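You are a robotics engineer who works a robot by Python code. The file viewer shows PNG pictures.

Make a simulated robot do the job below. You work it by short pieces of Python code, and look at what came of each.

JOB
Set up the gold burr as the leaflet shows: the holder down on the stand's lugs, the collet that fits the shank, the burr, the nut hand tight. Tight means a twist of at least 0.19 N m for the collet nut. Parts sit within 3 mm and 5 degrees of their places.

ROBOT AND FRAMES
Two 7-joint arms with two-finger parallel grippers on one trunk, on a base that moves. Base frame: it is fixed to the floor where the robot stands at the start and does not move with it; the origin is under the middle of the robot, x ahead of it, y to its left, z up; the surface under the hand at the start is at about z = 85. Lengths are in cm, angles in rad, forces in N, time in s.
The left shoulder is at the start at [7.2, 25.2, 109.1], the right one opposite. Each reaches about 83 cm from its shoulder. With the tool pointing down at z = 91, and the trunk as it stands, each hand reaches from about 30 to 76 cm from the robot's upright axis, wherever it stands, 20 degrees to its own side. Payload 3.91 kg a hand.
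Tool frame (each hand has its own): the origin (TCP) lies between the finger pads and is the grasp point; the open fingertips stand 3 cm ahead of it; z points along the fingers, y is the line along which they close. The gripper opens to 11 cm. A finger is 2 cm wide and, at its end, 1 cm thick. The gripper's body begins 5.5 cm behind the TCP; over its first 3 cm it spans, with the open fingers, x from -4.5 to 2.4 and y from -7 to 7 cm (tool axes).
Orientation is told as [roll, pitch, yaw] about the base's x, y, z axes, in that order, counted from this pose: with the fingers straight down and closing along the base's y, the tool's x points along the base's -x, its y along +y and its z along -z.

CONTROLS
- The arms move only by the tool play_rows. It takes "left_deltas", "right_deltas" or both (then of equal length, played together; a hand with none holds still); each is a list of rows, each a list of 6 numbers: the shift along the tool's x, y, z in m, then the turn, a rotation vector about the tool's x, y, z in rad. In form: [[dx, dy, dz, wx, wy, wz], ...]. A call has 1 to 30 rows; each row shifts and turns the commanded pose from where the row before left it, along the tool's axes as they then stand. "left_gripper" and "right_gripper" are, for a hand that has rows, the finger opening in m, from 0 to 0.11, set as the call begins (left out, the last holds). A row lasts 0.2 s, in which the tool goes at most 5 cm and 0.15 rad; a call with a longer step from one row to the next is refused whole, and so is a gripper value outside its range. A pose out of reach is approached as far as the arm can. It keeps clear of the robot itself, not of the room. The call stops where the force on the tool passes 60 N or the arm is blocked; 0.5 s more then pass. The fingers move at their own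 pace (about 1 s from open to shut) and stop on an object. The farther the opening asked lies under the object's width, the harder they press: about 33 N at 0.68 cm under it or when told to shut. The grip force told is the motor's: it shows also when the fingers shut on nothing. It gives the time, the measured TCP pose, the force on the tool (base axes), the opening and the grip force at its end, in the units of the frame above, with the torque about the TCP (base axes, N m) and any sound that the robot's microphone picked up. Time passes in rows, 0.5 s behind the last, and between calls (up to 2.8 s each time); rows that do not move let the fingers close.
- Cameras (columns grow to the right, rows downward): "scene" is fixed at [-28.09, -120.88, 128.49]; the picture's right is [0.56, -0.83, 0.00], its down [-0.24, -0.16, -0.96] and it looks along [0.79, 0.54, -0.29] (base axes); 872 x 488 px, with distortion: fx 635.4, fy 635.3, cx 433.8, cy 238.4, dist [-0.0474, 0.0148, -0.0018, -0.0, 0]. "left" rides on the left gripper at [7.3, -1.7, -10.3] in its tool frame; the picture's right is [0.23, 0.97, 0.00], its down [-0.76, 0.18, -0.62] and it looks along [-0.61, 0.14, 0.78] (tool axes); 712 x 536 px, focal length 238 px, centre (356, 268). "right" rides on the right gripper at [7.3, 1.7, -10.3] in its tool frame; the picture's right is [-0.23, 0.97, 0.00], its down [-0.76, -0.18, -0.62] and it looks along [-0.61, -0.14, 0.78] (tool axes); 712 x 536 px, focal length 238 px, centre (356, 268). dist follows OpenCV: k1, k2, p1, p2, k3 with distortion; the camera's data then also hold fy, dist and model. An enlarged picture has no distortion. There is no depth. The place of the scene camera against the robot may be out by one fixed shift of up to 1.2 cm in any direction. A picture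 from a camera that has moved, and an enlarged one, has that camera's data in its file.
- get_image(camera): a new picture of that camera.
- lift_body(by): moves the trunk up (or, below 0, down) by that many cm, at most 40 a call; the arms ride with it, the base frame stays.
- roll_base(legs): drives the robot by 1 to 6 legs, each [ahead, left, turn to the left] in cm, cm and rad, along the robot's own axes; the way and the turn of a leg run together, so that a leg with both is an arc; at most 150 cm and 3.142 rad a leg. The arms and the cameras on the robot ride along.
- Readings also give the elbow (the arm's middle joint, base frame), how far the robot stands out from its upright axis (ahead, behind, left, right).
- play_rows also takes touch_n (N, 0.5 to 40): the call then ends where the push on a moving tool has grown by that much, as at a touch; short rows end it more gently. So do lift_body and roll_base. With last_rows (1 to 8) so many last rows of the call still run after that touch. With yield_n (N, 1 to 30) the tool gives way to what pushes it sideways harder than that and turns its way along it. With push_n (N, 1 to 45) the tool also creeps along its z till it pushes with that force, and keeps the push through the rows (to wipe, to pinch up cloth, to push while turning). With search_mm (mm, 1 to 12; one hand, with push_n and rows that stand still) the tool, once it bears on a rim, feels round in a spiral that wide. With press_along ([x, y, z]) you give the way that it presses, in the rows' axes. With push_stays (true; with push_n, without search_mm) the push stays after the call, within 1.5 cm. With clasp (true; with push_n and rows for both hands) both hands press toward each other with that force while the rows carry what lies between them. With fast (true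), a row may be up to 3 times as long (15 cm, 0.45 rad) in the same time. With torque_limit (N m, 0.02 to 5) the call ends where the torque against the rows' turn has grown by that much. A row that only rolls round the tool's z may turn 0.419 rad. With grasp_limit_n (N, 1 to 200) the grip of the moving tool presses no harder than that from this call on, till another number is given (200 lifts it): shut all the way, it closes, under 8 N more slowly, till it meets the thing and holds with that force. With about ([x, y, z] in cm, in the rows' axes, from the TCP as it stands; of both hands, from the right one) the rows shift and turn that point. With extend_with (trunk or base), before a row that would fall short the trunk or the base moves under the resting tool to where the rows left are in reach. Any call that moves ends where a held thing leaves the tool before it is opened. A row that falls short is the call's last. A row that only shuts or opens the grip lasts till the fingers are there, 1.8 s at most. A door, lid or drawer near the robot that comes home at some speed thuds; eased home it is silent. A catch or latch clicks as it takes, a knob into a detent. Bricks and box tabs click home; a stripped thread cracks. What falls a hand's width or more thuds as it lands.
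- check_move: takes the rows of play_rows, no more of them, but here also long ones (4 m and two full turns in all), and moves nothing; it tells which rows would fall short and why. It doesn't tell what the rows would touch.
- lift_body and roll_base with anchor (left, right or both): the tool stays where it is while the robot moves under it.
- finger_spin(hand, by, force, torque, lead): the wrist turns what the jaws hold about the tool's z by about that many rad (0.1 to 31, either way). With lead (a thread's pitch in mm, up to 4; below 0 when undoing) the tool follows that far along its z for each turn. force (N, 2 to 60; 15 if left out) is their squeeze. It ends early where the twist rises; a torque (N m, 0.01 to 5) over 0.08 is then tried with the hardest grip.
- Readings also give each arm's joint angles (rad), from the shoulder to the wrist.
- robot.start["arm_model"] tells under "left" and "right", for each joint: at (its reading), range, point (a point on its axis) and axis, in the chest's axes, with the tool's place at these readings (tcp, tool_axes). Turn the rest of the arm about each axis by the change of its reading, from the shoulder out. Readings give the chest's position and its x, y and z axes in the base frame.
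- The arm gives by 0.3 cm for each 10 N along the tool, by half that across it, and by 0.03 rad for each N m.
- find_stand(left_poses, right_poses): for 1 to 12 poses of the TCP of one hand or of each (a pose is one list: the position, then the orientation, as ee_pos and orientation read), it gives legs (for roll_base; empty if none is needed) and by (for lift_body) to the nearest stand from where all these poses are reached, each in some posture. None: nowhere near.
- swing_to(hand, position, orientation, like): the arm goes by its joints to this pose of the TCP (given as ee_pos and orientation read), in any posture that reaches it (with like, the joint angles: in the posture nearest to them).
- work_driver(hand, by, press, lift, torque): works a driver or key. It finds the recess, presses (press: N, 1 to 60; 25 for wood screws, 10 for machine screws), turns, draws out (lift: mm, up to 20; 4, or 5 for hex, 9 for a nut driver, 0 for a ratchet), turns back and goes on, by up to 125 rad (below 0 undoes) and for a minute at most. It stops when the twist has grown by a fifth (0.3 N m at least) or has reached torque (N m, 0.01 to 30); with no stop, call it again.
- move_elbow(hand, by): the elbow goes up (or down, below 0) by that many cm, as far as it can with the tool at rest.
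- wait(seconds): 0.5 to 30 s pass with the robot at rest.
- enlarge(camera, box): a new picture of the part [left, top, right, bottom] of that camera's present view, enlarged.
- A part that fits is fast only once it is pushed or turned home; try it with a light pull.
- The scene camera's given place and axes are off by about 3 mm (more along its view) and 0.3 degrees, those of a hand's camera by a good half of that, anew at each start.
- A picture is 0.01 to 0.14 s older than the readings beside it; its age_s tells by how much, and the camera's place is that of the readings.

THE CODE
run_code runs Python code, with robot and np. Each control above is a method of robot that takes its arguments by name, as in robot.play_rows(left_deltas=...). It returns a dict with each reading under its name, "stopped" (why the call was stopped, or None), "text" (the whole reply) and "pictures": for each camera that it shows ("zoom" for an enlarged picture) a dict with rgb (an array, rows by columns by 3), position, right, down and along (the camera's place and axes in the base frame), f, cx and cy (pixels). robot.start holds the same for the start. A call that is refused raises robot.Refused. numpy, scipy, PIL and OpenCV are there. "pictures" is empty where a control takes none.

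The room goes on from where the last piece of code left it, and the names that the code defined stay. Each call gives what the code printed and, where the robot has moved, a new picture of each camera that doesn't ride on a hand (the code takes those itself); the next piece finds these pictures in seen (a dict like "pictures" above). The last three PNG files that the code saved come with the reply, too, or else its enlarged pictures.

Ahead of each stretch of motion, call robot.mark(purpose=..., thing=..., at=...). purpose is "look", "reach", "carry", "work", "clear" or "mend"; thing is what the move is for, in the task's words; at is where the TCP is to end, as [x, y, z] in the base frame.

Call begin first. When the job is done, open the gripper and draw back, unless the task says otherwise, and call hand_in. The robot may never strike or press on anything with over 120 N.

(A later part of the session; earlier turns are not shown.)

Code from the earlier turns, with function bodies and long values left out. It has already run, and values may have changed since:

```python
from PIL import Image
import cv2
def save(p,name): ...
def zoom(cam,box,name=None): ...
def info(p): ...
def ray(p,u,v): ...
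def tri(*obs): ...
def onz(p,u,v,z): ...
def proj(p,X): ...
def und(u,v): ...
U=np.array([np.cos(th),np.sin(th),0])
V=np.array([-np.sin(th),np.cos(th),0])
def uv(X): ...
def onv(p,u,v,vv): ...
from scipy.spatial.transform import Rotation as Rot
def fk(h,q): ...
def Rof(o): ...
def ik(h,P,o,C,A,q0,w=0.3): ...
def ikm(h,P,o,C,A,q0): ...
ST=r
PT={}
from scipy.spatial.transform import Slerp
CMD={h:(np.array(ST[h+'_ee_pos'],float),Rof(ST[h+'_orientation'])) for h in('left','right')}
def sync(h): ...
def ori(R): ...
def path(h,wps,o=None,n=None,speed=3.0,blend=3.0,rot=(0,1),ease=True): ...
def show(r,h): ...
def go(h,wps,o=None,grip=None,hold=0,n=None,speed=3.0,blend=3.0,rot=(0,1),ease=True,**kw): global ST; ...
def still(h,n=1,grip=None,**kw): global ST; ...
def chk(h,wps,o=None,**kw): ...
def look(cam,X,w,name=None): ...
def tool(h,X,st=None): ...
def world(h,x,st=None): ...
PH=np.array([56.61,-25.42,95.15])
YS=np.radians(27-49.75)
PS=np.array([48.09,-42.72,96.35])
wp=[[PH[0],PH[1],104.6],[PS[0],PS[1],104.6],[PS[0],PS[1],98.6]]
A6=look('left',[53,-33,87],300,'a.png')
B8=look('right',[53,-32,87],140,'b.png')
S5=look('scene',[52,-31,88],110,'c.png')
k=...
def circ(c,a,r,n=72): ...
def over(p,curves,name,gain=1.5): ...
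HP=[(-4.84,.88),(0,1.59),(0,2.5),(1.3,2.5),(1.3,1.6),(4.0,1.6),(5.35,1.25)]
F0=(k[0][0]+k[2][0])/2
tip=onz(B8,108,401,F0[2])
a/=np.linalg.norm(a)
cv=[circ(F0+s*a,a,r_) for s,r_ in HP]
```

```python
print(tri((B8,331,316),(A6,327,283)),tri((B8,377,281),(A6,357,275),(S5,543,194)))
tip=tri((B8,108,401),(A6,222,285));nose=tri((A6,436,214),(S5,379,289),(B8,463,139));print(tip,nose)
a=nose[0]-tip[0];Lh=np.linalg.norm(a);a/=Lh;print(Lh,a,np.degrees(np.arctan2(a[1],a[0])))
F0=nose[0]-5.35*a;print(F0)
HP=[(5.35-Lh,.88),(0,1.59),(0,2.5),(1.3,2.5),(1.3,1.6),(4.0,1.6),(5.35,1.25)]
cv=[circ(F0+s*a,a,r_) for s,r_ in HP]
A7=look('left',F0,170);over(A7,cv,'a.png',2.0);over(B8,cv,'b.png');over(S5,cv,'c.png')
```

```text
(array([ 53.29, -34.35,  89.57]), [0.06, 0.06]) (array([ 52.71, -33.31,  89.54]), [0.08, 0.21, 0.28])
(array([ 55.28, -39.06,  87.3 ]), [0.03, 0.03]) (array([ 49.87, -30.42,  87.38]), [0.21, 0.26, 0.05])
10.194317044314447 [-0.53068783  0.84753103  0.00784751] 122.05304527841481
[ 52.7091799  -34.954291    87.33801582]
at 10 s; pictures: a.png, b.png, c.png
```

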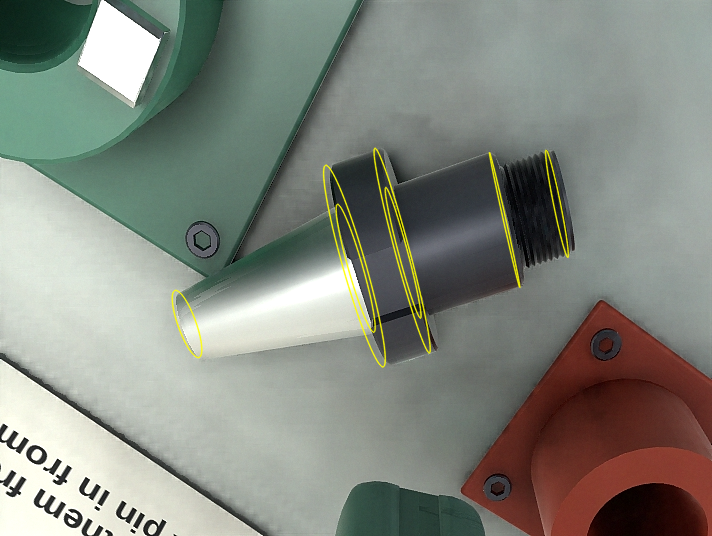

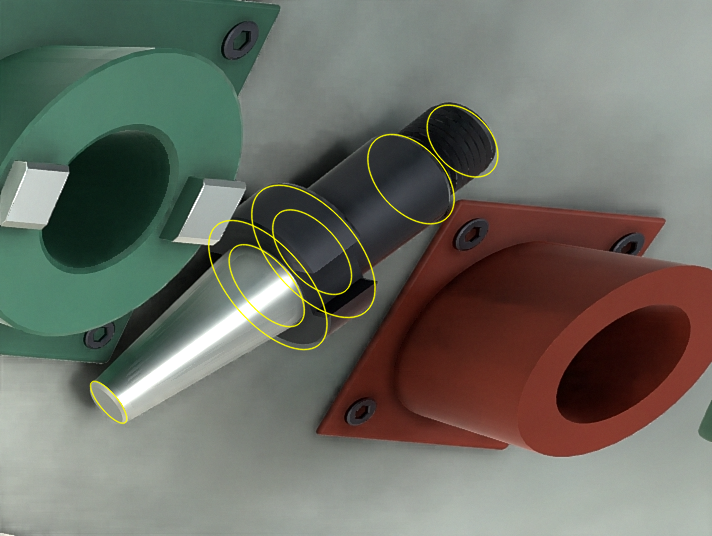

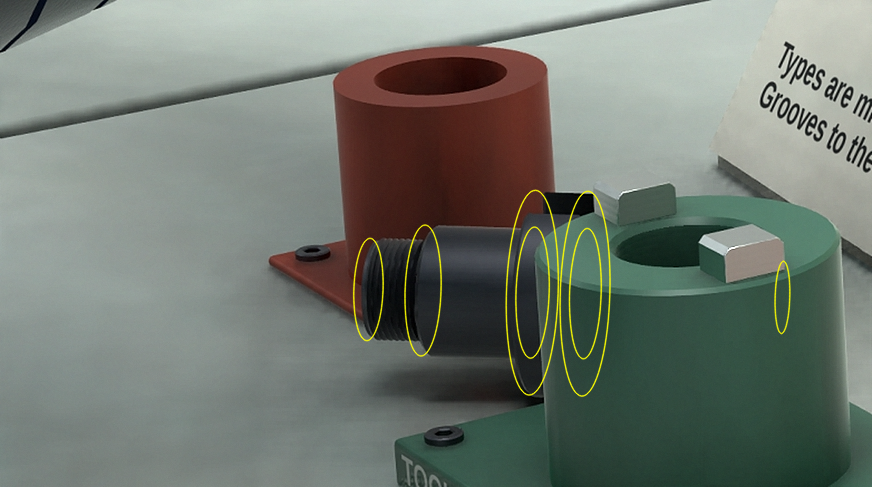

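```python
K=np.array([0,0,1.]);ah=np.array([a[0],a[1],0]);ah/=np.linalg.norm(ah)
lug=np.radians(72.65);LV=np.array([np.cos(lug),np.sin(lug),0]);SC=np.array([48.15,-42.93,91.43])
def frame(z,x):return np.stack([x,np.cross(z,x),z],1)
def plan_regrasp(al,sg):
    zt=-(np.cos(al)*K+np.sin(al)*ah);xt=sg*(np.sin(al)*K-np.cos(al)*ah)
    Rp=frame(zt,xt);c1=np.array([F0[0],F0[1],87.3])+1.6*ah
    Pp=c1-1.0*sg*xt-3*zt
    H0=frame(ah,K);H1=frame(K,LV);M=H1@H0.T
    return Pp,Rp,SC+M@(Pp-np.array([F0[0],F0[1],87.3])),M@Rp
C=np.array(ST['chest position']);A=np.array(ST['chest axes']).T
for ald in(35,45):
  for sg in(1,-1):
    Pp,Rp,Pq,Rq=plan_regrasp(np.radians(ald),sg)
    q=np.array(ST['left_joint angles']);q[6]=-2.5 if sg>0 else 0.6
    q1,e,m,j=ikm('left',Pp,ori(Rp),C,A,q);print(ald,sg,'pick',Pp.round(1),q1.round(2),round(e,2),round(m,2),(C+A@fk('left',q1)[2][3]).round(0))
    for q7 in([0.3] if sg>0 else[2.9,-2.9]):
        q=q1.copy();q[6]=q7
        for dz in(9,0):
            q2,e,m,j=ikm('left',Pq+dz*K,ori(Rq),C,A,q);print('      place',dz,Pq.round(1),q2.round(2),round(e,2),round(m,2),(C+A@fk('left',q2)[2][3]).round(0))
```

```text
35 1 pick [ 50.5 -31.4  89.2] [ 1.94  0.37 -1.58  2.29  0.91 -1.25 -2.16] 0.03 0.22 [ 52.   8. 104.]
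      place 9 [ 48.7 -41.1  95.6] [ 1.83  0.17 -1.1   1.93  1.63 -1.11 -0.2 ] 0.0 0.57 [ 53.   1. 101.]
      place 0 [ 48.7 -41.1  95.6] [ 1.69  0.22 -1.24  1.95  1.53 -1.   -0.3 ] 0.0 0.56 [52.  3. 97.]
35 -1 pick [ 50.5 -31.4  89.2] [ 1.93  0.37 -1.57  2.29  0.91 -1.26  0.97] 0.03 0.22 [ 52.   8. 104.]
      place 9 [ 48.7 -41.1  95.6] [ 2.43  0.27 -1.71  1.93  2.28 -0.51  2.62] 0.02 0.38 [ 52.   4. 119.]
      place 0 [ 48.7 -41.1  95.6] [ 1.24 -0.06 -0.79  1.95  1.21 -1.55  2.72] 0.03 0.28 [44. -6. 85.]
      place 9 [ 48.7 -41.1  95.6] [ 2.17  0.26 -1.44  2.09  1.57 -0.71 -3.  ] 4.82 0.0 [ 54.   4. 112.]
      place 0 [ 48.7 -41.1  95.6] [ 2.71  0.02 -2.26  1.95  0.85  0.32 -2.17] 0.05 0.26 [ 49.  -3. 127.]
45 1 pick [ 50.4 -31.2  88.7] [ 1.79  0.45 -1.56  2.37  0.65 -1.2  -2.16] 0.04 0.14 [ 51.  10. 100.]
      place 9 [ 48.6 -41.6  95.9] [ 1.96  0.11 -1.14  1.87  1.66 -1.23 -0.14] 0.0 0.51 [ 54.  -1. 105.]
      place 0 [ 48.6 -41.6  95.9] [ 1.74  0.13 -1.21  1.92  1.47 -1.19 -0.21] 0.0 0.54 [52.  0. 98.]
45 -1 pick [ 50.4 -31.2  88.7] [ 1.78  0.45 -1.55  2.37  0.65 -1.21  0.97] 0.04 0.14 [51. 10. 99.]
      place 9 [ 48.6 -41.6  95.9] [ 1.65 -0.09 -0.84  1.87  1.4  -1.62  2.98] 0.08 0.02 [51. -7. 97.]
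      place 0 [ 48.6 -41.6  95.9] [ 1.37 -0.08 -0.86  1.92  1.2  -1.64  2.82] 0.05 0.18 [47. -7. 89.]
      place 9 [ 48.6 -41.6  95.9] [ 2.08  0.14 -1.26  2.01  1.57 -1.09 -3.  ] 4.65 0.0 [ 54.   0. 109.]
      place 0 [ 48.6 -41.6  95.9] [ 2.38  0.16 -1.83  2.05  1.57 -0.47 -3.  ] 4.01 0.0 [ 53.   1. 118.]
at 10 s; pictures: none, as the robot has not moved
```

```python
Pp,Rp,Pq,Rq=plan_regrasp(np.radians(45),1)
def rows_of(h,poses_):
    rows=[];p,R=CMD[h]
    for Pi,Ri in poses_:
        rows.append([float(x) for x in np.r_[R.T@(Pi-p)/100,Rot.from_matrix(R.T@Ri).as_rotvec()]]);p,R=Pi,Ri
    return rows
def play(h,poses_,grip=None,hold=0,**kw):
    global ST
    a_={h+'_deltas':rows_of(h,poses_)+[[0.]*6]*hold}
    if grip is not None:a_[h+'_gripper']=grip
    r=robot.play_rows(**a_,**kw);ST=r;CMD[h]=poses_[-1];show(r,h)
    if r['stopped']:sync(h)
    return r
def ss(t):
    t=np.clip(t,0,1);return 3*t*t-2*t**3
p0,R0_=CMD['left'];y0=ori(R0_)[2];y1=np.arctan2(ah[1],ah[0])-2*np.pi
ax=np.cross(K,ah);pre=Pp-4.0*Rp[:,2];n=20
PL=[]
for t in np.arange(1,n+1)/n:
    f=ss(t);g=ss((t-0.3)/0.7)
    mid=pre+np.array([0,0,7.]);P=(1-g)**2*p0+2*g*(1-g)*mid+g*g*pre
    PL.append((P,Rot.from_rotvec(ax*np.radians(45)*g).as_matrix()@Rof([0,0,y0+(y1-y0)*f])))
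print(np.abs(PL[-1][1]-Rp).max(),Pp,pre)
rows=rows_of('left',PL+[(Pp,Rp)]);print(np.linalg.norm(np.array(rows)[:,3:],axis=1).round(2))
print(robot.check_move(left_deltas=rows)['text'])
up=(Pp+np.array([0,0,8.]),Rp)
sl=Slerp([0,1],Rot.from_matrix([Rp,Rq]))
more=[(Pp,Rp),up]+[(up[0]+(Pq+8*K-up[0])*t,sl(t).as_matrix()) for t in(.25,.5,.75,1)]+[(Pq,Rq)]
print(robot.check_move(left_deltas=rows_of('left',PL+more))['text'])
print(np.degrees(Rot.from_matrix(Rq@Rp.T).magnitude()),Rot.from_matrix(Rq@Rp.T).as_rotvec())
```

```text
1.6653345369377348e-16 [ 50.35899514 -31.20094603  88.71421356] [ 48.85793707 -28.80369247  91.54264069]
[0.03 0.09 0.14 0.18 0.22 0.25 0.28 0.3  0.31 0.32 0.32 0.32 0.31 0.29
 0.26 0.23 0.19 0.15 0.09 0.03 0.  ]
every row is in reach
every row is in reach
145.6257100962265 [-0.24071476  1.86575917  1.7090858 ]
at 10 s; pictures: scene
```

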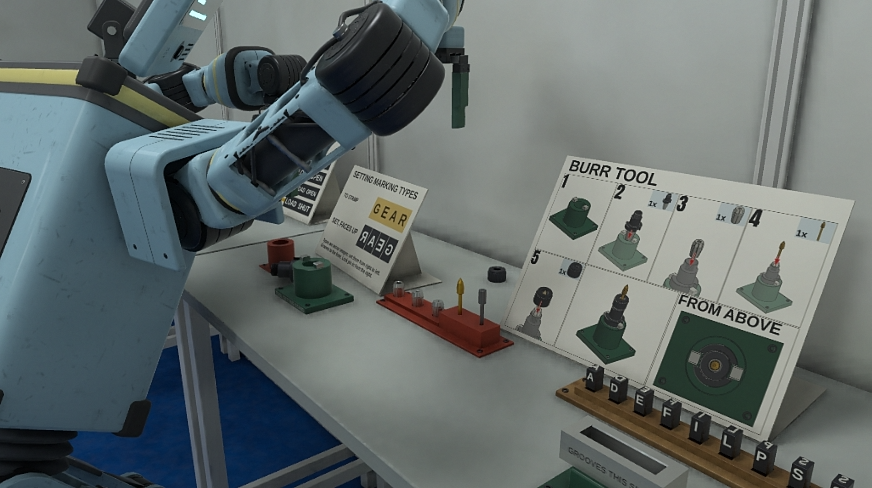

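```python
def box(x,y,z,st=0.7):
    g=[np.linspace(l,h_,max(2,int((h_-l)/st)+1)) for l,h_ in(x,y,z)]
    return np.stack(np.meshgrid(*g),-1).reshape(-1,3)
def handpts(h,w):
    s=-1.7 if h=='left' else 1.7
    return np.vstack([box((-1,1),(w/2,w/2+1.1),(1.3,3.1)),box((-1,1),(-w/2-1.1,-w/2),(1.3,3.1)),box((-1.1,1.1),(w/2,w/2+1.8),(-5.5,1.3)),box((-1.1,1.1),(-w/2-1.8,-w/2),(-5.5,1.3)),
      box((-4.5,2.4),(-7,7),(-10,-5.5),1.0),box((4,10),(s-2.5,s+2.5),(-14,-8.5),1.0),box((-5,5),(-5,5),(-24,-10),2)])
def clear(X):
    def cyl(c,r,zt):
        dr=np.linalg.norm(X[:,:2]-c,axis=1)-r;dz=X[:,2]-zt
        return np.where((dr>0)&(dz>0),np.hypot(dr,dz),np.maximum(dr,dz)).min()
    u,v,z=X@U,X@V,X[:,2]-85
    def sign(u0,u1,zt,v0,v1):
        n=np.array([-zt,u1-u0]);n=n/np.linalg.norm(n)
        return np.max([(u-u0)*n[0]+z*n[1],z-zt,v0-v,v-v1,u-u1-2],0).min()
    return {k:round(float(x),1) for k,x in dict(cup=cyl([56.75,-25.67],2.7,90.25),stand=cyl(SC[:2],3.6,92.2),table=z.min(),sign=sign(69.8,81.3,18.2,-33,-2),leaf=sign(76.5,90.5,27,-99,-56)).items()}
def clear_path(h,poses_,w,extra=None):
    Q=handpts(h,w) if extra is None else extra
    return clear(np.vstack([Q@R.T+P for P,R in poses_]))
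c=clear_path('left',PL,5.2);print(c,clear_path('left',[(Pp-d*Rp[:,2],Rp) for d in(3,2,1,0)],5.2))
if min(c.values())>1.2:
    robot.mark(purpose="mend",thing="holder",at=[float(x) for x in Pp])
    r=play('left',PL,grip=0.052,fast=True)
    A8=look('left',F0+2*ah,230);ST_A8=ST
    over(A8,[circ(F0+s*a,a,r_) for s,r_ in HP],'a.png',1.8)
    B9=look('right',F0+3*ah+K,160,'b.png')
```

```text
{'cup': 1.4, 'stand': 5.6, 'table': 3.6, 'sign': 11.1, 'leaf': 31.5} {'cup': 1.3, 'stand': 3.7, 'table': 0.8, 'sign': 7.7, 'leaf': 36.9}
t 13.9 stopped None
   ee_pos [48.83, -28.62, 91.54];   orientation [0.0, 0.785, 2.127];   contact_force [-0.2, -1.1, 0.4];   wrist_torque [0.01, 0.02, -0.01];   width 5.23;   gripper_force 0.0;   joint angles [2.012, 0.508, -1.658, 2.487, 0.724, -1.145, -2.012];   elbow [51.36, 11.93, 106.04];
   chest [19.22, -26.75, 109.98] cmd [ 48.86 -28.8   91.54] [0.    0.785 2.13 ]
   >> left joints allow a turn about the tool's z of: [2.269, -4.887]
at 14 s; pictures: scene, a.png, b.png
```

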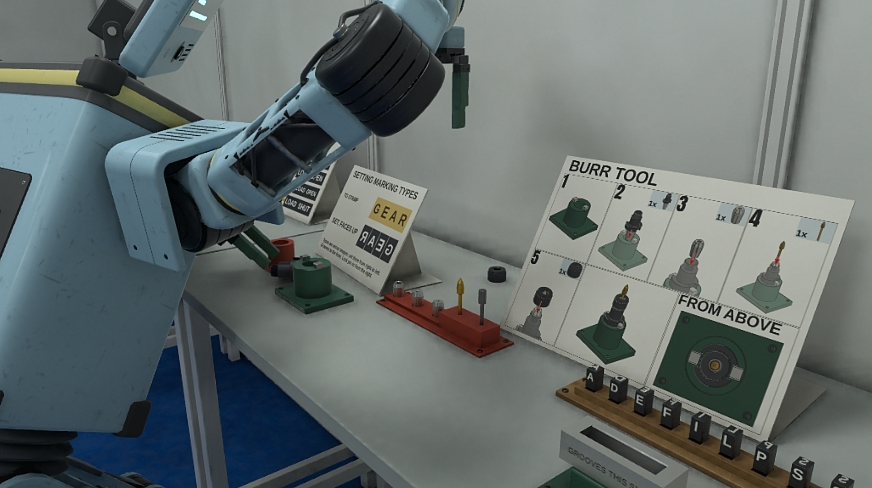

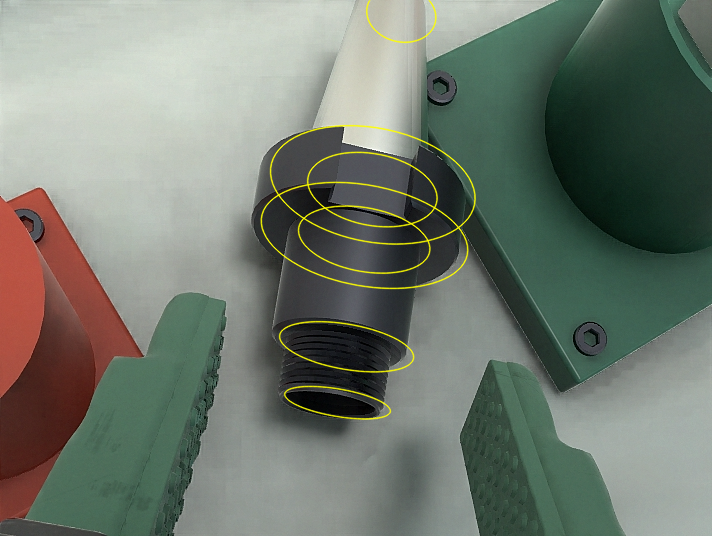

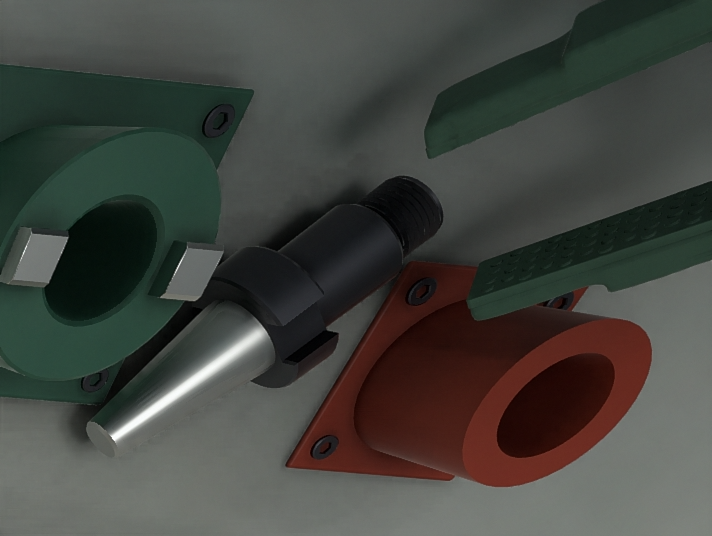

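```python
S6=look('scene',[50,-31,89],110,'a.png')
for o in[((A8,492,360),(B9,431,158)),((A8,226,301),(B9,467,303))]:
    X,e=tri(*o);print(X,e,tool('left',X))
for x in([1,3.6,3],[-1,3.6,3],[1,2.6,3],[1,-2.6,3],[-1,-2.6,3]):print(x,proj(S6,world('left',x)).round(),proj(B9,world('left',x)).round(),proj(A8,world('left',x)).round())
for kk in('s_nl','h_nl','s_fl','h_fr'):print(kk,proj(S6,PT[kk]).round(),proj(A8,PT[kk]).round())
```

```text
[ 47.92 -32.59  89.99] [0.07, 0.07] [0.94957615 2.86885636 3.13997903]
[ 52.6  -29.73  89.96] [0.08, 0.08] [ 0.95806827 -2.61568898  3.19087392]
[1, 3.6, 3] [412. 246.] [430. 138.] [530. 371.]
[-1, 3.6, 3] [358. 301.] [445.  97.] [496. 449.]
[1, 2.6, 3] [424. 232.] [437. 167.] [483. 361.]
[1, -2.6, 3] [484. 165.] [474. 303.] [229. 307.]
[-1, -2.6, 3] [432. 218.] [488. 263.] [217. 395.]
s_nl [502. 454.] [595. 338.]
h_nl [373. 269.] [-57. 522.]
s_fl [800. 383.] [445.  93.]
h_fr [654. 286.] [ 38. 234.]
at 14 s; pictures: a.png
```

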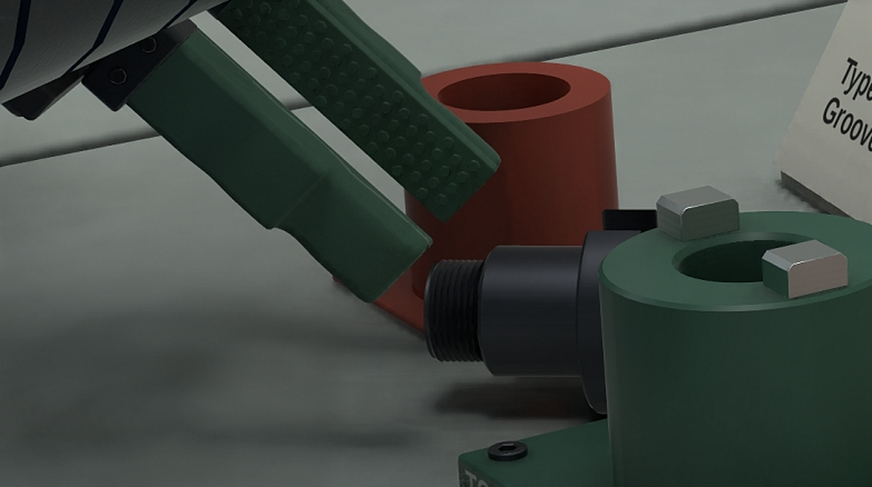

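```python
Pg=Pp-0.15*ah
r=go('left',[Pg],speed=1.5)
r=still('left',1,grip=0.0);ST_G=ST
A9=look('left',F0+1*ah,260,'a.png');ST_A9=ST
S7=look('scene',[51,-32,88.5],110,'b.png')
B10=look('right',F0+1*ah+K,160,'c.png')
```

```text
t 15.1 stopped None
   ee_pos [50.22, -31.3, 88.72];   orientation [0.004, 0.783, 2.129];   contact_force [0.2, 0.0, -0.8];   wrist_torque [0.02, 0.01, 0.01];   width 5.23;   gripper_force 0.1;   joint angles [1.95, 0.431, -1.703, 2.374, 0.646, -1.114, -2.023];   elbow [51.71, 9.57, 103.86];
   chest [19.22, -26.76, 109.98] cmd [ 50.44 -31.33  88.71] [0.    0.785 2.13 ]
   >> left joints allow a turn about the tool's z of: [2.618, -4.538]
t 15.9 stopped None
   ee_pos [50.27, -31.26, 88.62];   orientation [0.002, 0.783, 2.131];   contact_force [0.9, 0.8, 0.2];   wrist_torque [0.03, 0.0, 0.05];   width 3.18;   gripper_force 32.8;   joint angles [1.95, 0.433, -1.703, 2.374, 0.646, -1.115, -2.021];   elbow [51.71, 9.57, 103.86];
   chest [19.23, -26.74, 109.98] cmd [ 50.44 -31.33  88.71] [0.    0.785 2.13 ]
   >> left_mean force: [0.54, 0.15, 0.01]
   >> right_mean force: [0.02, 0.53, 0.01]
   >> left joints allow a turn about the tool's z of: [2.618, -4.538]
at 16 s; pictures: scene, a.png, b.png, c.png
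```

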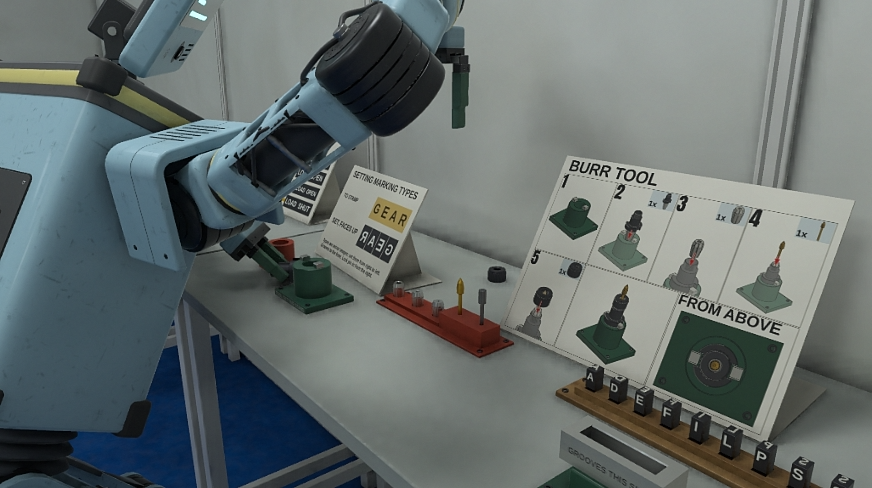

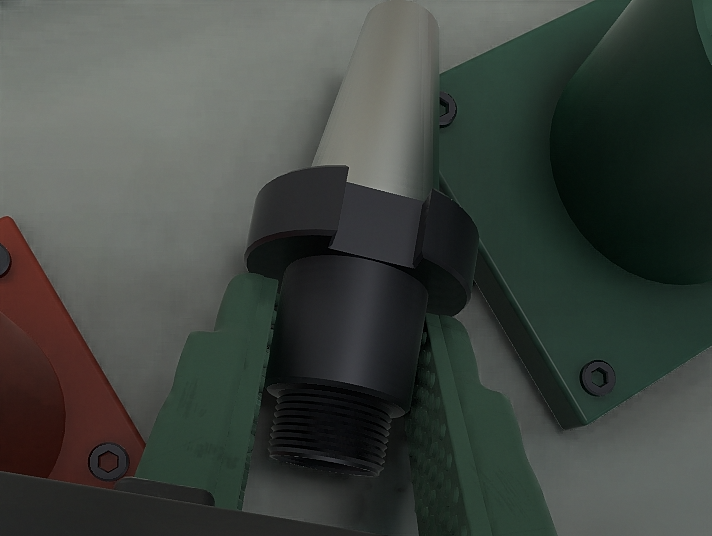

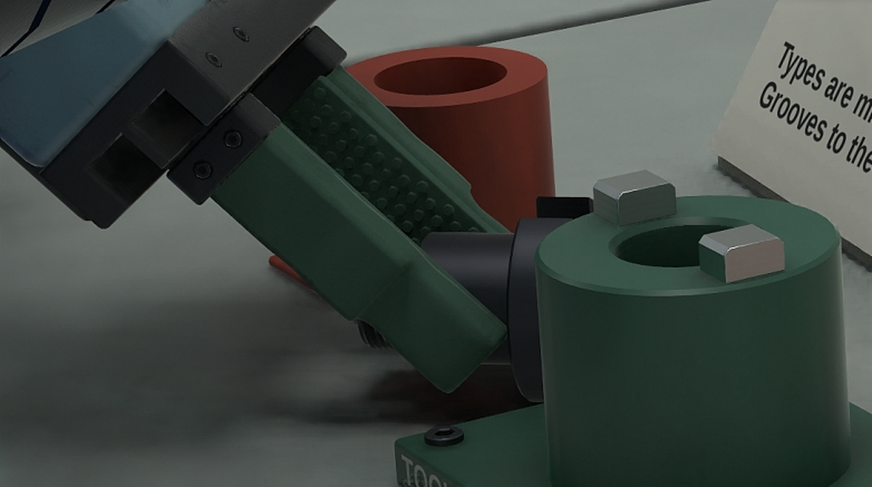

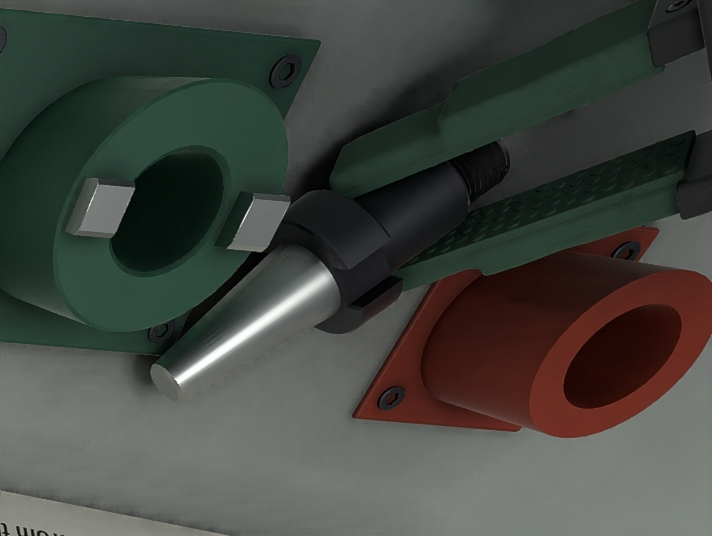

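```python
robot.mark(purpose="mend",thing="holder",at=[float(x) for x in Pq])
r=go('left',[Pg+7*K],speed=1.5,hold=2)
def again(p,cam,name=None):
    f0=237.7 if cam!='scene' else 635.4
    s=p['f']/f0;H,W=p['rgb'].shape[:2];x0=356-p['cx']/s;y0=268-p['cy']/s
    return zoom(cam,np.round([x0,y0,x0+W/s,y0+H/s]),name)
A10=again(A9,'left','a.png');ST_A10=ST;info(A9);info(A10)
S8=look('scene',[51,-33,94],130,'b.png')
B11=look('right',F0+1*ah+8*K,180,'c.png')
```

```text
t 18.0 stopped None
   ee_pos [50.43, -31.13, 95.89];   orientation [0.004, 0.783, 2.131];   contact_force [-0.5, -0.1, -4.9];   wrist_torque [0.16, 0.15, 0.02];   width 3.18;   gripper_force 32.8;   joint angles [2.11, 0.433, -1.566, 2.402, 0.899, -1.15, -2.033];   elbow [52.21, 9.69, 109.14];
   chest [19.24, -26.76, 109.98] cmd [ 50.44 -31.33  95.71] [0.    0.785 2.13 ]
   >> left_mean force: [0.53, -0.06, -4.19]
   >> right_mean force: [0.09, 0.45, -0.08]
   >> left joints allow a turn about the tool's z of: [1.92, -5.934]
{'position': array([ 50.59, -28.48, 101.07]), 'right': array([-0.7415, -0.6518,  0.1597]), 'down': array([-0.6687,  0.7373, -0.0956]), 'along': array([-0.0554, -0.1776, -0.9825]), 'f': 650.1, 'cx': 345.1, 'cy': 445.8, 'age_s': 0.033} (536, 712, 3)
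{'position': array([ 50.62, -28.43, 108.27]), 'right': array([-0.7409, -0.6515,  0.163 ]), 'down': array([-0.6692,  0.7367, -0.097 ]), 'along': array([-0.0568, -0.1809, -0.9819]), 'f': 650.1, 'cx': 345.1, 'cy': 445.8, 'age_s': 0.026} (536, 712, 3)
at 18 s; pictures: scene, a.png, b.png, c.png
```

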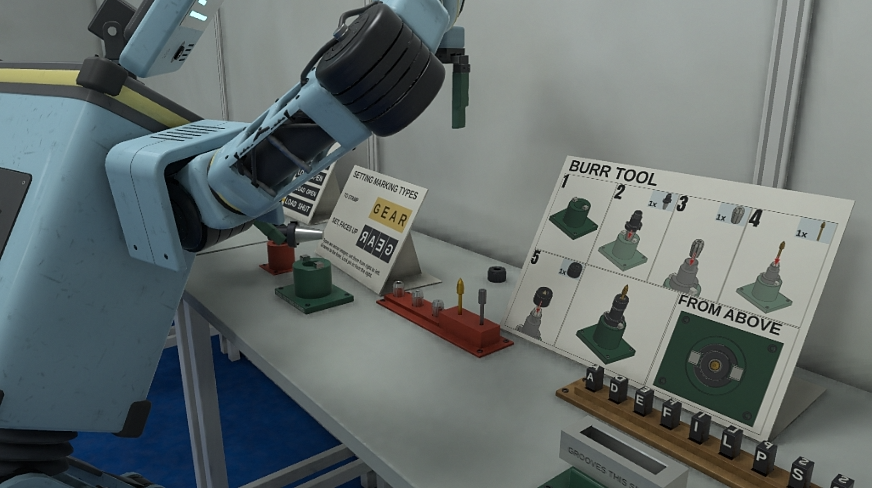

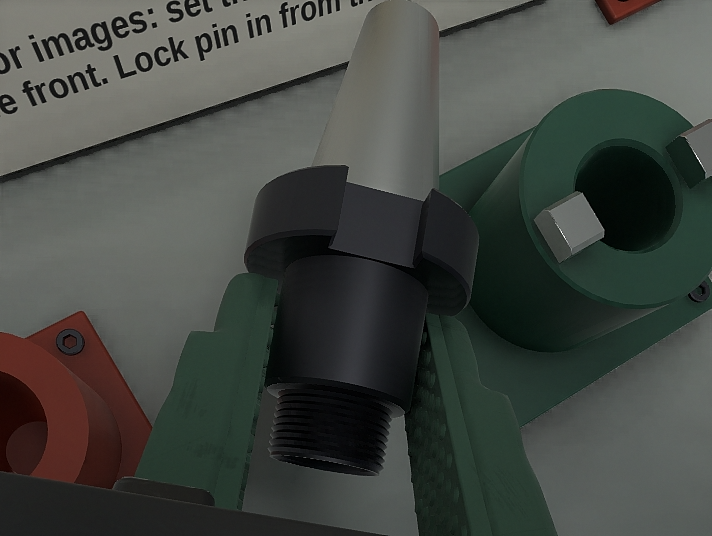

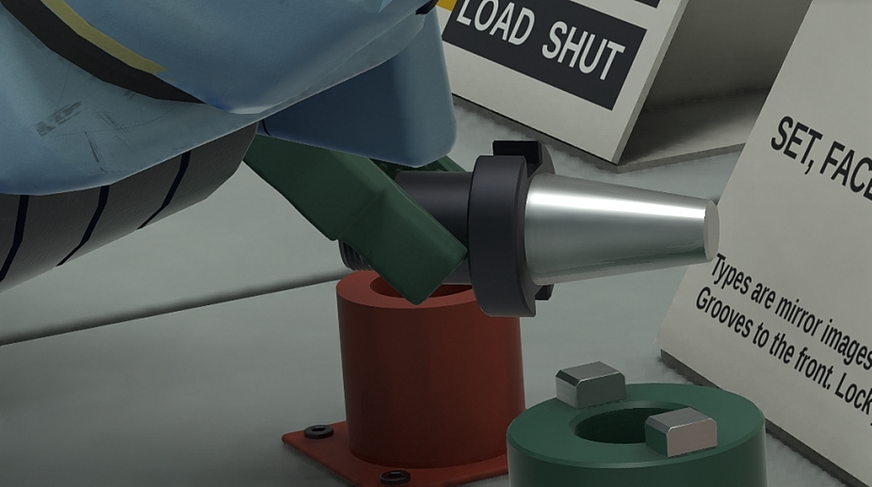

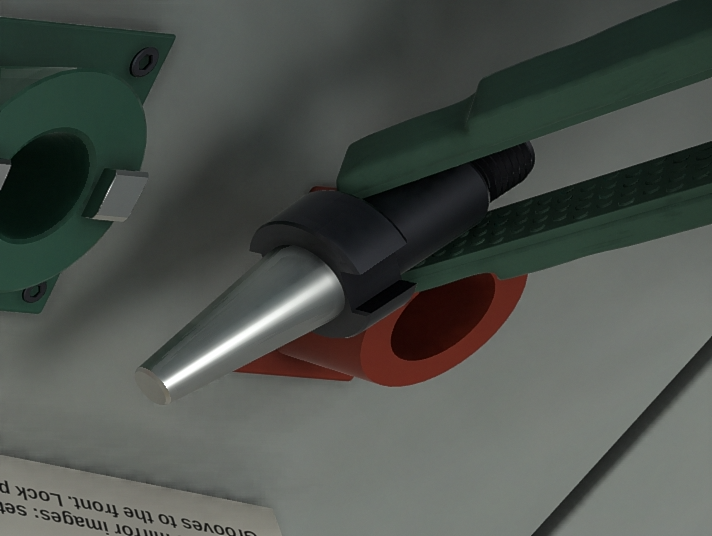

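```python
def onplane(p,u,v,P,nrm):
    o,d=ray(p,u,v);return o+d*((P-o)@nrm)/(d@nrm)
Rn=Rof(ST['left_orientation']);Pn=np.array(ST['left_ee_pos'])
t1=onplane(S8,711,230,Pn,Rn[:,1]);t0=onplane(S8,540,229.5,Pn,Rn[:,1]);d=t0-t1;print(t1,t0,np.linalg.norm(d),np.degrees(np.arcsin(d[2]/np.linalg.norm(d))))
tp=tri((S8,711,230),(B11,152,386));print('tip',tp,tool('left',tp[0]))
cor=[tri((S8,541,142),(B11,366,321),(A10,349,166)),tri((S8,493,142),(B11,414,282),(A10,336,233)),tri((S8,523,156),(B11,359,275),(A10,432,188)),tri((S8,478,156),(B11,407,238),(A10,427,251))]
for c in cor:print(c,tool('left',c[0]))
for px in[(349,166),(336,233),(432,188),(427,251),(347,182),(424,201),(329,248),(414,268)]:print(px,np.round(ray(A10,*px)[1]@Rn,3))
# nose end and shoulder in the scene picture at the grasp, before and after closing
S7b=S7
def crop(p,bx,s=4,g=2.2):
    im=np.clip(p['rgb'][bx[1]:bx[3],bx[0]:bx[2]]*g,0,255).astype(np.uint8);return cv2.resize(im,None,fx=s,fy=s,interpolation=cv2.INTER_CUBIC)
Image.fromarray(crop(S8,[320,120,740,340],2)).save('a.png')
for tl,nm in[(-2.5,'b.png')]:
    aa=np.cos(np.radians(tl))*ah+np.sin(np.radians(tl))*K;Fn=t1+4.84*aa
    over(S8,[circ(Fn+s*aa,aa,r_) for s,r_ in HP],nm,2.0);over(A10,[circ(Fn+s*aa-0.16*Rn[:,1],aa,r_) for s,r_ in HP],'c.png',2.0)
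```

```text
[ 55.46308065 -39.21235402  94.47740514] [ 52.86855383 -35.05004915  94.439445  ] 4.904874332915871 -0.44343177179377785
tip (array([ 55.04, -39.46,  94.65]), [0.12, 0.12]) [5.86336135 0.49052811 7.5867632 ]
(array([ 53.43, -34.6 ,  96.8 ]), [0.09, 0.04, 0.05]) [ 3.85539402 -0.70783259  2.55027645]
(array([ 52.64, -33.47,  96.76]), [0.12, 0.16, 0.08]) [ 2.85112434 -0.63525036  1.60752821]
(array([ 51.93, -35.42,  96.83]), [0.1, 0.13, 0.06]) [3.80399095 0.99896222 2.46362077]
(array([ 51.15, -34.4 ,  96.85]), [0.13, 0.19, 0.09]) [2.91186248 1.12141422 1.54802681]
(349, 166) [-0.253  0.065  0.965]
(336, 233) [-0.341  0.066  0.938]
(432, 188) [-0.251  0.185  0.95 ]
(427, 251) [-0.331  0.2    0.922]
(347, 182) [-0.274  0.066  0.96 ]
(424, 201) [-0.27   0.179  0.946]
(329, 248) [-0.362  0.06   0.93 ]
(414, 268) [-0.358  0.188  0.915]
at 18 s; pictures: a.png, b.png, c.png
```

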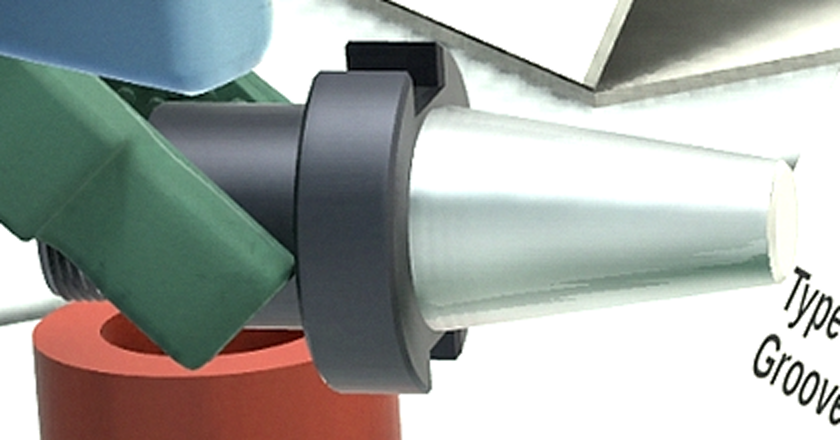

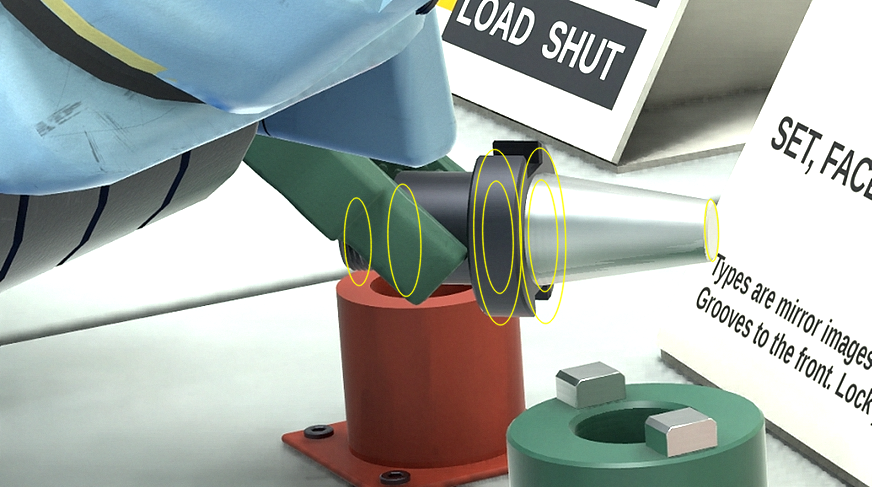

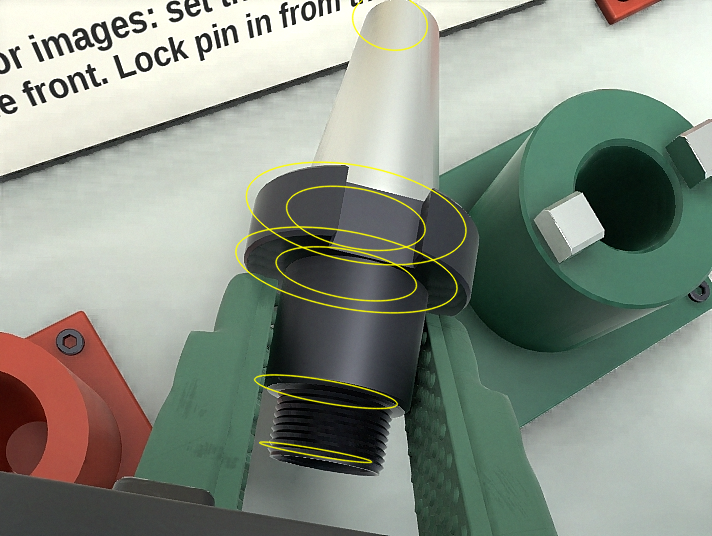

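```python
Ft=np.array([2.16,0.08,4.18]);b_=np.radians(45.6)
at_=-np.array([np.sin(b_),0,np.cos(b_)]);st_=np.array([np.cos(b_),0,-np.sin(b_)])
Rq=frame(K,LV)@frame(at_,st_).T
p0,R0_=CMD['left'];Fa=p0+R0_@Ft;Fb=SC+6.2*K
sl=Slerp([0,1],Rot.from_matrix([R0_,Rq]))
def trap(n,k=3):
    w=np.minimum(1,np.minimum(np.arange(1,n+1),np.arange(n,0,-1))/(k+1));return np.cumsum(w)/w.sum()
n=24;fr=np.r_[trap(21),1,1,1];fp=ss(np.arange(1,n+1)/n)
def bez(P,t):
    P=[np.array(p,float) for p in P]
    while len(P)>1:P=[(1-t)*a_+t*b_ for a_,b_ in zip(P[:-1],P[1:])]
    return P[0]
PL=[]
for f,g in zip(fr,fp):
    R=sl(min(f,1)).as_matrix();PL.append((bez([Fa,Fa+6*K,Fb+4*K,Fb],g)-R@Ft,R))
HQ=np.vstack([circ(Ft+s*at_,at_,r_,16) for s,r_ in HP])
c1,c2=clear_path('left',PL,3.2),clear_path('left',PL,3.2,HQ);print(c1,c2)
t=robot.check_move(left_deltas=rows_of('left',PL+[(SC-Rq@Ft,Rq)]))['text'];print(t)
if t.startswith('every') and min(c1.values())>2 and min(c2.values())>0.5:
    r=play('left',PL,hold=2)
    A11=again(A9,'left','a.png');ST_A11=ST
    S9=look('scene',SC+3*K,130,'b.png')
    B12=look('right',SC+3*K,140,'c.png')
```

```text
{'cup': 4.6, 'stand': 4.7, 'table': 7.9, 'sign': 12.0, 'leaf': 28.3} {'cup': 5.7, 'stand': 0.6, 'table': 6.9, 'sign': 8.6, 'leaf': 27.3}
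every row is in reach
t 23.3 stopped None
   ee_pos [48.35, -41.42, 102.18];   orientation [-0.006, -0.797, -1.872];   contact_force [0.1, 0.7, -5.0];   wrist_torque [0.05, -0.03, -0.04];   width 3.18;   gripper_force 33.7;   joint angles [1.941, 0.141, -1.218, 1.902, 1.644, -1.145, -0.157];   elbow [53.84, 0.35, 104.79];
   chest [19.18, -26.74, 110.19] cmd [ 48.51 -41.5  102.1 ] [-0.    -0.796 -1.874]
   >> left_mean force: [-0.23, 0.23, -4.57]
   >> right_mean force: [-0.11, 0.12, 0.21]
   >> left joints allow a turn about the tool's z of: [2.793, -3.142]
at 23 s; pictures: scene, a.png, b.png, c.png
```

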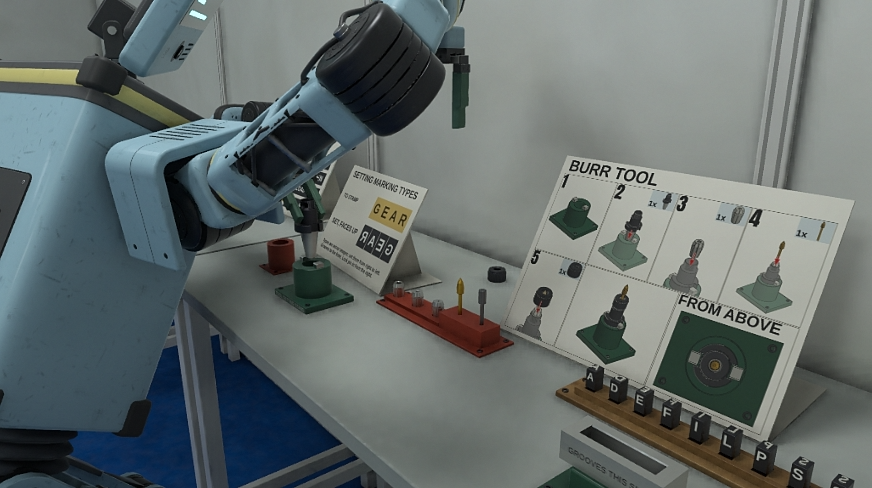

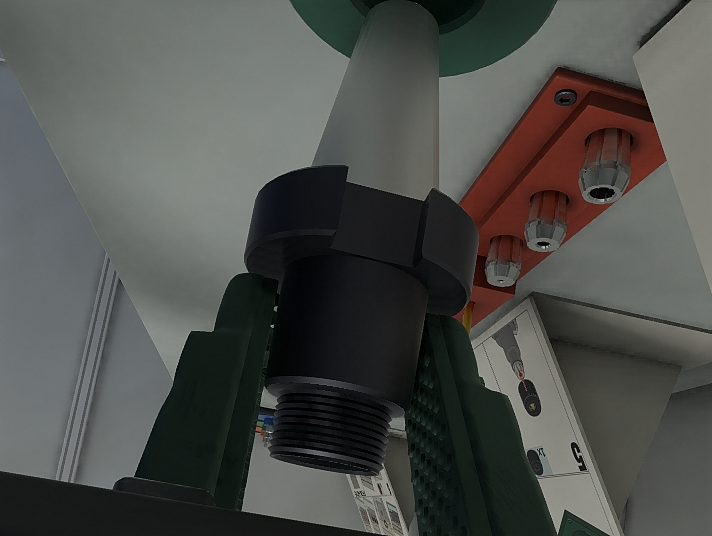

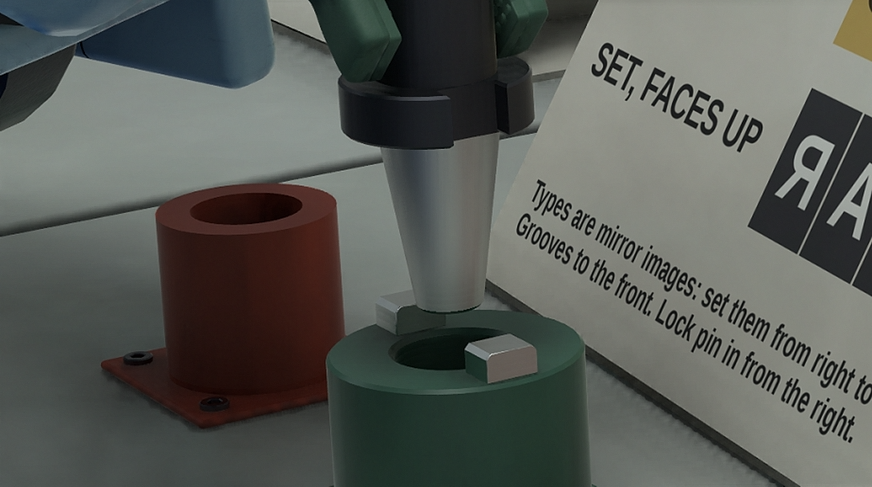

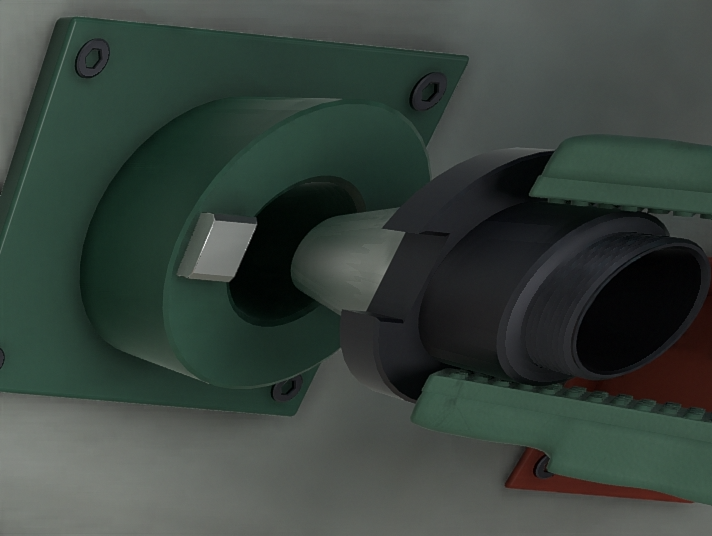

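```python
print('tip',tri((S9,449,303),(B12,331,260)),'bore',tri((S9,456,347),(B12,297,252)))
c=[tri((S9,453,147),(B12,383,226)),tri((S9,509,135),(B12,343,310)),tri((S9,450,98),(B12,420,232)),tri((S9,507,86),(B12,379,319))];print(c)
lr=tri((S9,500,345),(B12,224,248));print('lugR',lr,'slot mid',(c[0][0]+c[1][0])/2)
A12=zoom('left',[230,0,510,210],'a.png');info(A12)
Fn=world('left',Ft);print(Fn)
cv=[circ(Fn+s*K,K,r_) for s,r_ in HP]+[circ(SC,K,1.8),circ(SC,K,3.45)]
over(S9,cv,'b.png');over(B12,cv,'c.png')
```

```text
tip (array([ 48.25, -42.81,  92.81]), [0.14, 0.14]) bore (array([ 48.13, -43.07,  91.65]), [0.16, 0.16])
[(array([ 46.54, -45.01,  97.93]), [0.15, 0.15]), (array([ 48.13, -45.48,  97.94]), [0.14, 0.14]), (array([ 46.53, -45.03,  99.25]), [0.14, 0.14]), (array([ 48.14, -45.48,  99.26]), [0.15, 0.15])]
lugR (array([ 47.41, -45.43,  92.37]), [0.15, 0.15]) slot mid [ 47.335 -45.245  97.935]
{'position': array([ 50.67, -29.1 , 104.3 ]), 'right': array([ 0.9759, -0.1414, -0.1659]), 'down': array([ 0.1463, -0.1399,  0.9793]), 'along': array([-0.1618, -0.98  , -0.1158]), 'f': 604.5, 'cx': 320.4, 'cy': 681.5, 'age_s': 0.041} (536, 712, 3)
[ 47.9632088  -42.85019767  97.71353303]
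at 23 s; pictures: a.png, b.png, c.png
```

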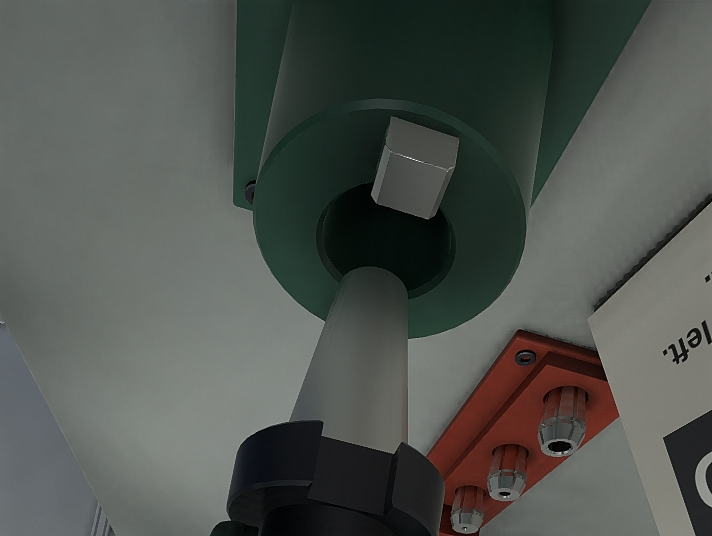

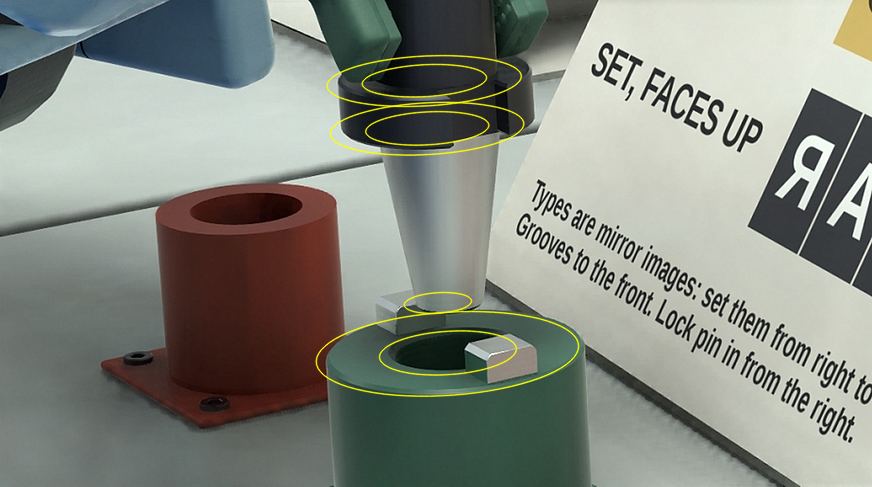

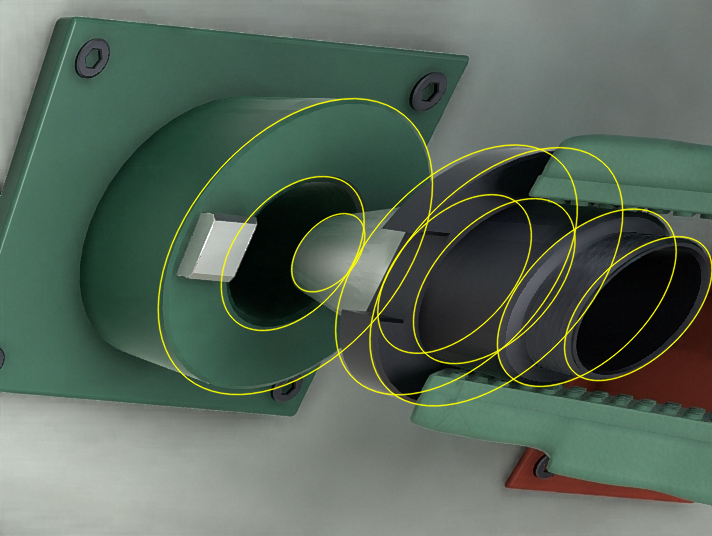

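```python
LU=np.array([LV[1],-LV[0],0])
def rel(X):return np.array([(X-SC)@LU,(X-SC)@LV,X[2]]).round(2)
for nm,px,dv in[('slot',(324,421),2.36),('slot',(403,442),2.36),('lug',(391,117),3.15),('lug',(459,138),3.15),('bore',(317,235),0),('bore',(455,243),0),('top',(253,212),0),('top',(526,226),0),('taper',(289,421),0),('taper',(408,443),0),('tip',(342,281),0),('tip',(407,293),0)]:
    print(nm,rel(onplane(A12,*px,SC+dv*LV,LV)))
print('far slot',rel(c[0][0]),rel(c[1][0]),'far lug',rel(lr[0]))
```

```text
slot [-0.92  2.36 97.68]
slot [ 0.77  2.36 97.71]
lug [-0.71  3.15 91.44]
lug [ 0.75  3.15 91.41]
bore [-1.74 -0.   91.56]
bore [ 1.8  -0.   90.67]
top [-3.39  0.   91.45]
top [ 3.65  0.   89.58]
taper [-1.59  0.   96.55]
taper [ 1.41 -0.   96.37]
tip [-0.92  0.   92.6 ]
tip [ 0.76 -0.   92.43]
far slot [-0.92 -2.47 97.93] [ 0.74 -2.44 97.94] far lug [ 4.000e-02 -2.610e+00  9.237e+01]
at 23 s; pictures: none, as the robot has not moved
```

```python
p0,R0_=CMD['left'];corr=0.11*LU-0.03*LV
dz=np.cumsum([0.4]+[0.5]*9+[0.35,0.25,0.2,0.15,0.15,0.12,0.1,0.1,0.1,0.1])
PL=[(p0+corr*min(1,d/2)-d*K,R0_) for d in dz];print(dz[-1])
robot.mark(purpose="carry",thing="holder",at=[float(x) for x in p0+corr-6.28*K])
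r=play('left',PL,touch_n=7,hold=2)
A13=again(A9,'left','a.png');ST_A13=ST
S10=look('scene',SC+2*K,110,'b.png')
B13=look('right',SC+2*K,140,'c.png')
```

```text
6.52
t 27.9 stopped None
   ee_pos [48.45, -41.51, 95.92];   orientation [-0.001, -0.797, -1.873];   contact_force [1.2, -1.7, 1.6];   wrist_torque [0.01, -0.01, -0.02];   width 3.18;   gripper_force 33.6;   joint angles [1.826, 0.169, -1.302, 1.922, 1.536, -1.082, -0.204];   elbow [53.22, 1.1, 100.58];
   chest [19.17, -26.75, 110.19] cmd [ 48.61 -41.56  95.58] [-0.    -0.796 -1.874]
   >> left_mean force: [1.34, -1.92, 1.79]
   >> right_mean force: [0.03, 0.59, 0.42]
   >> left joints allow a turn about the tool's z of: [2.793, -3.142]
at 28 s; pictures: scene, a.png, b.png, c.png
```

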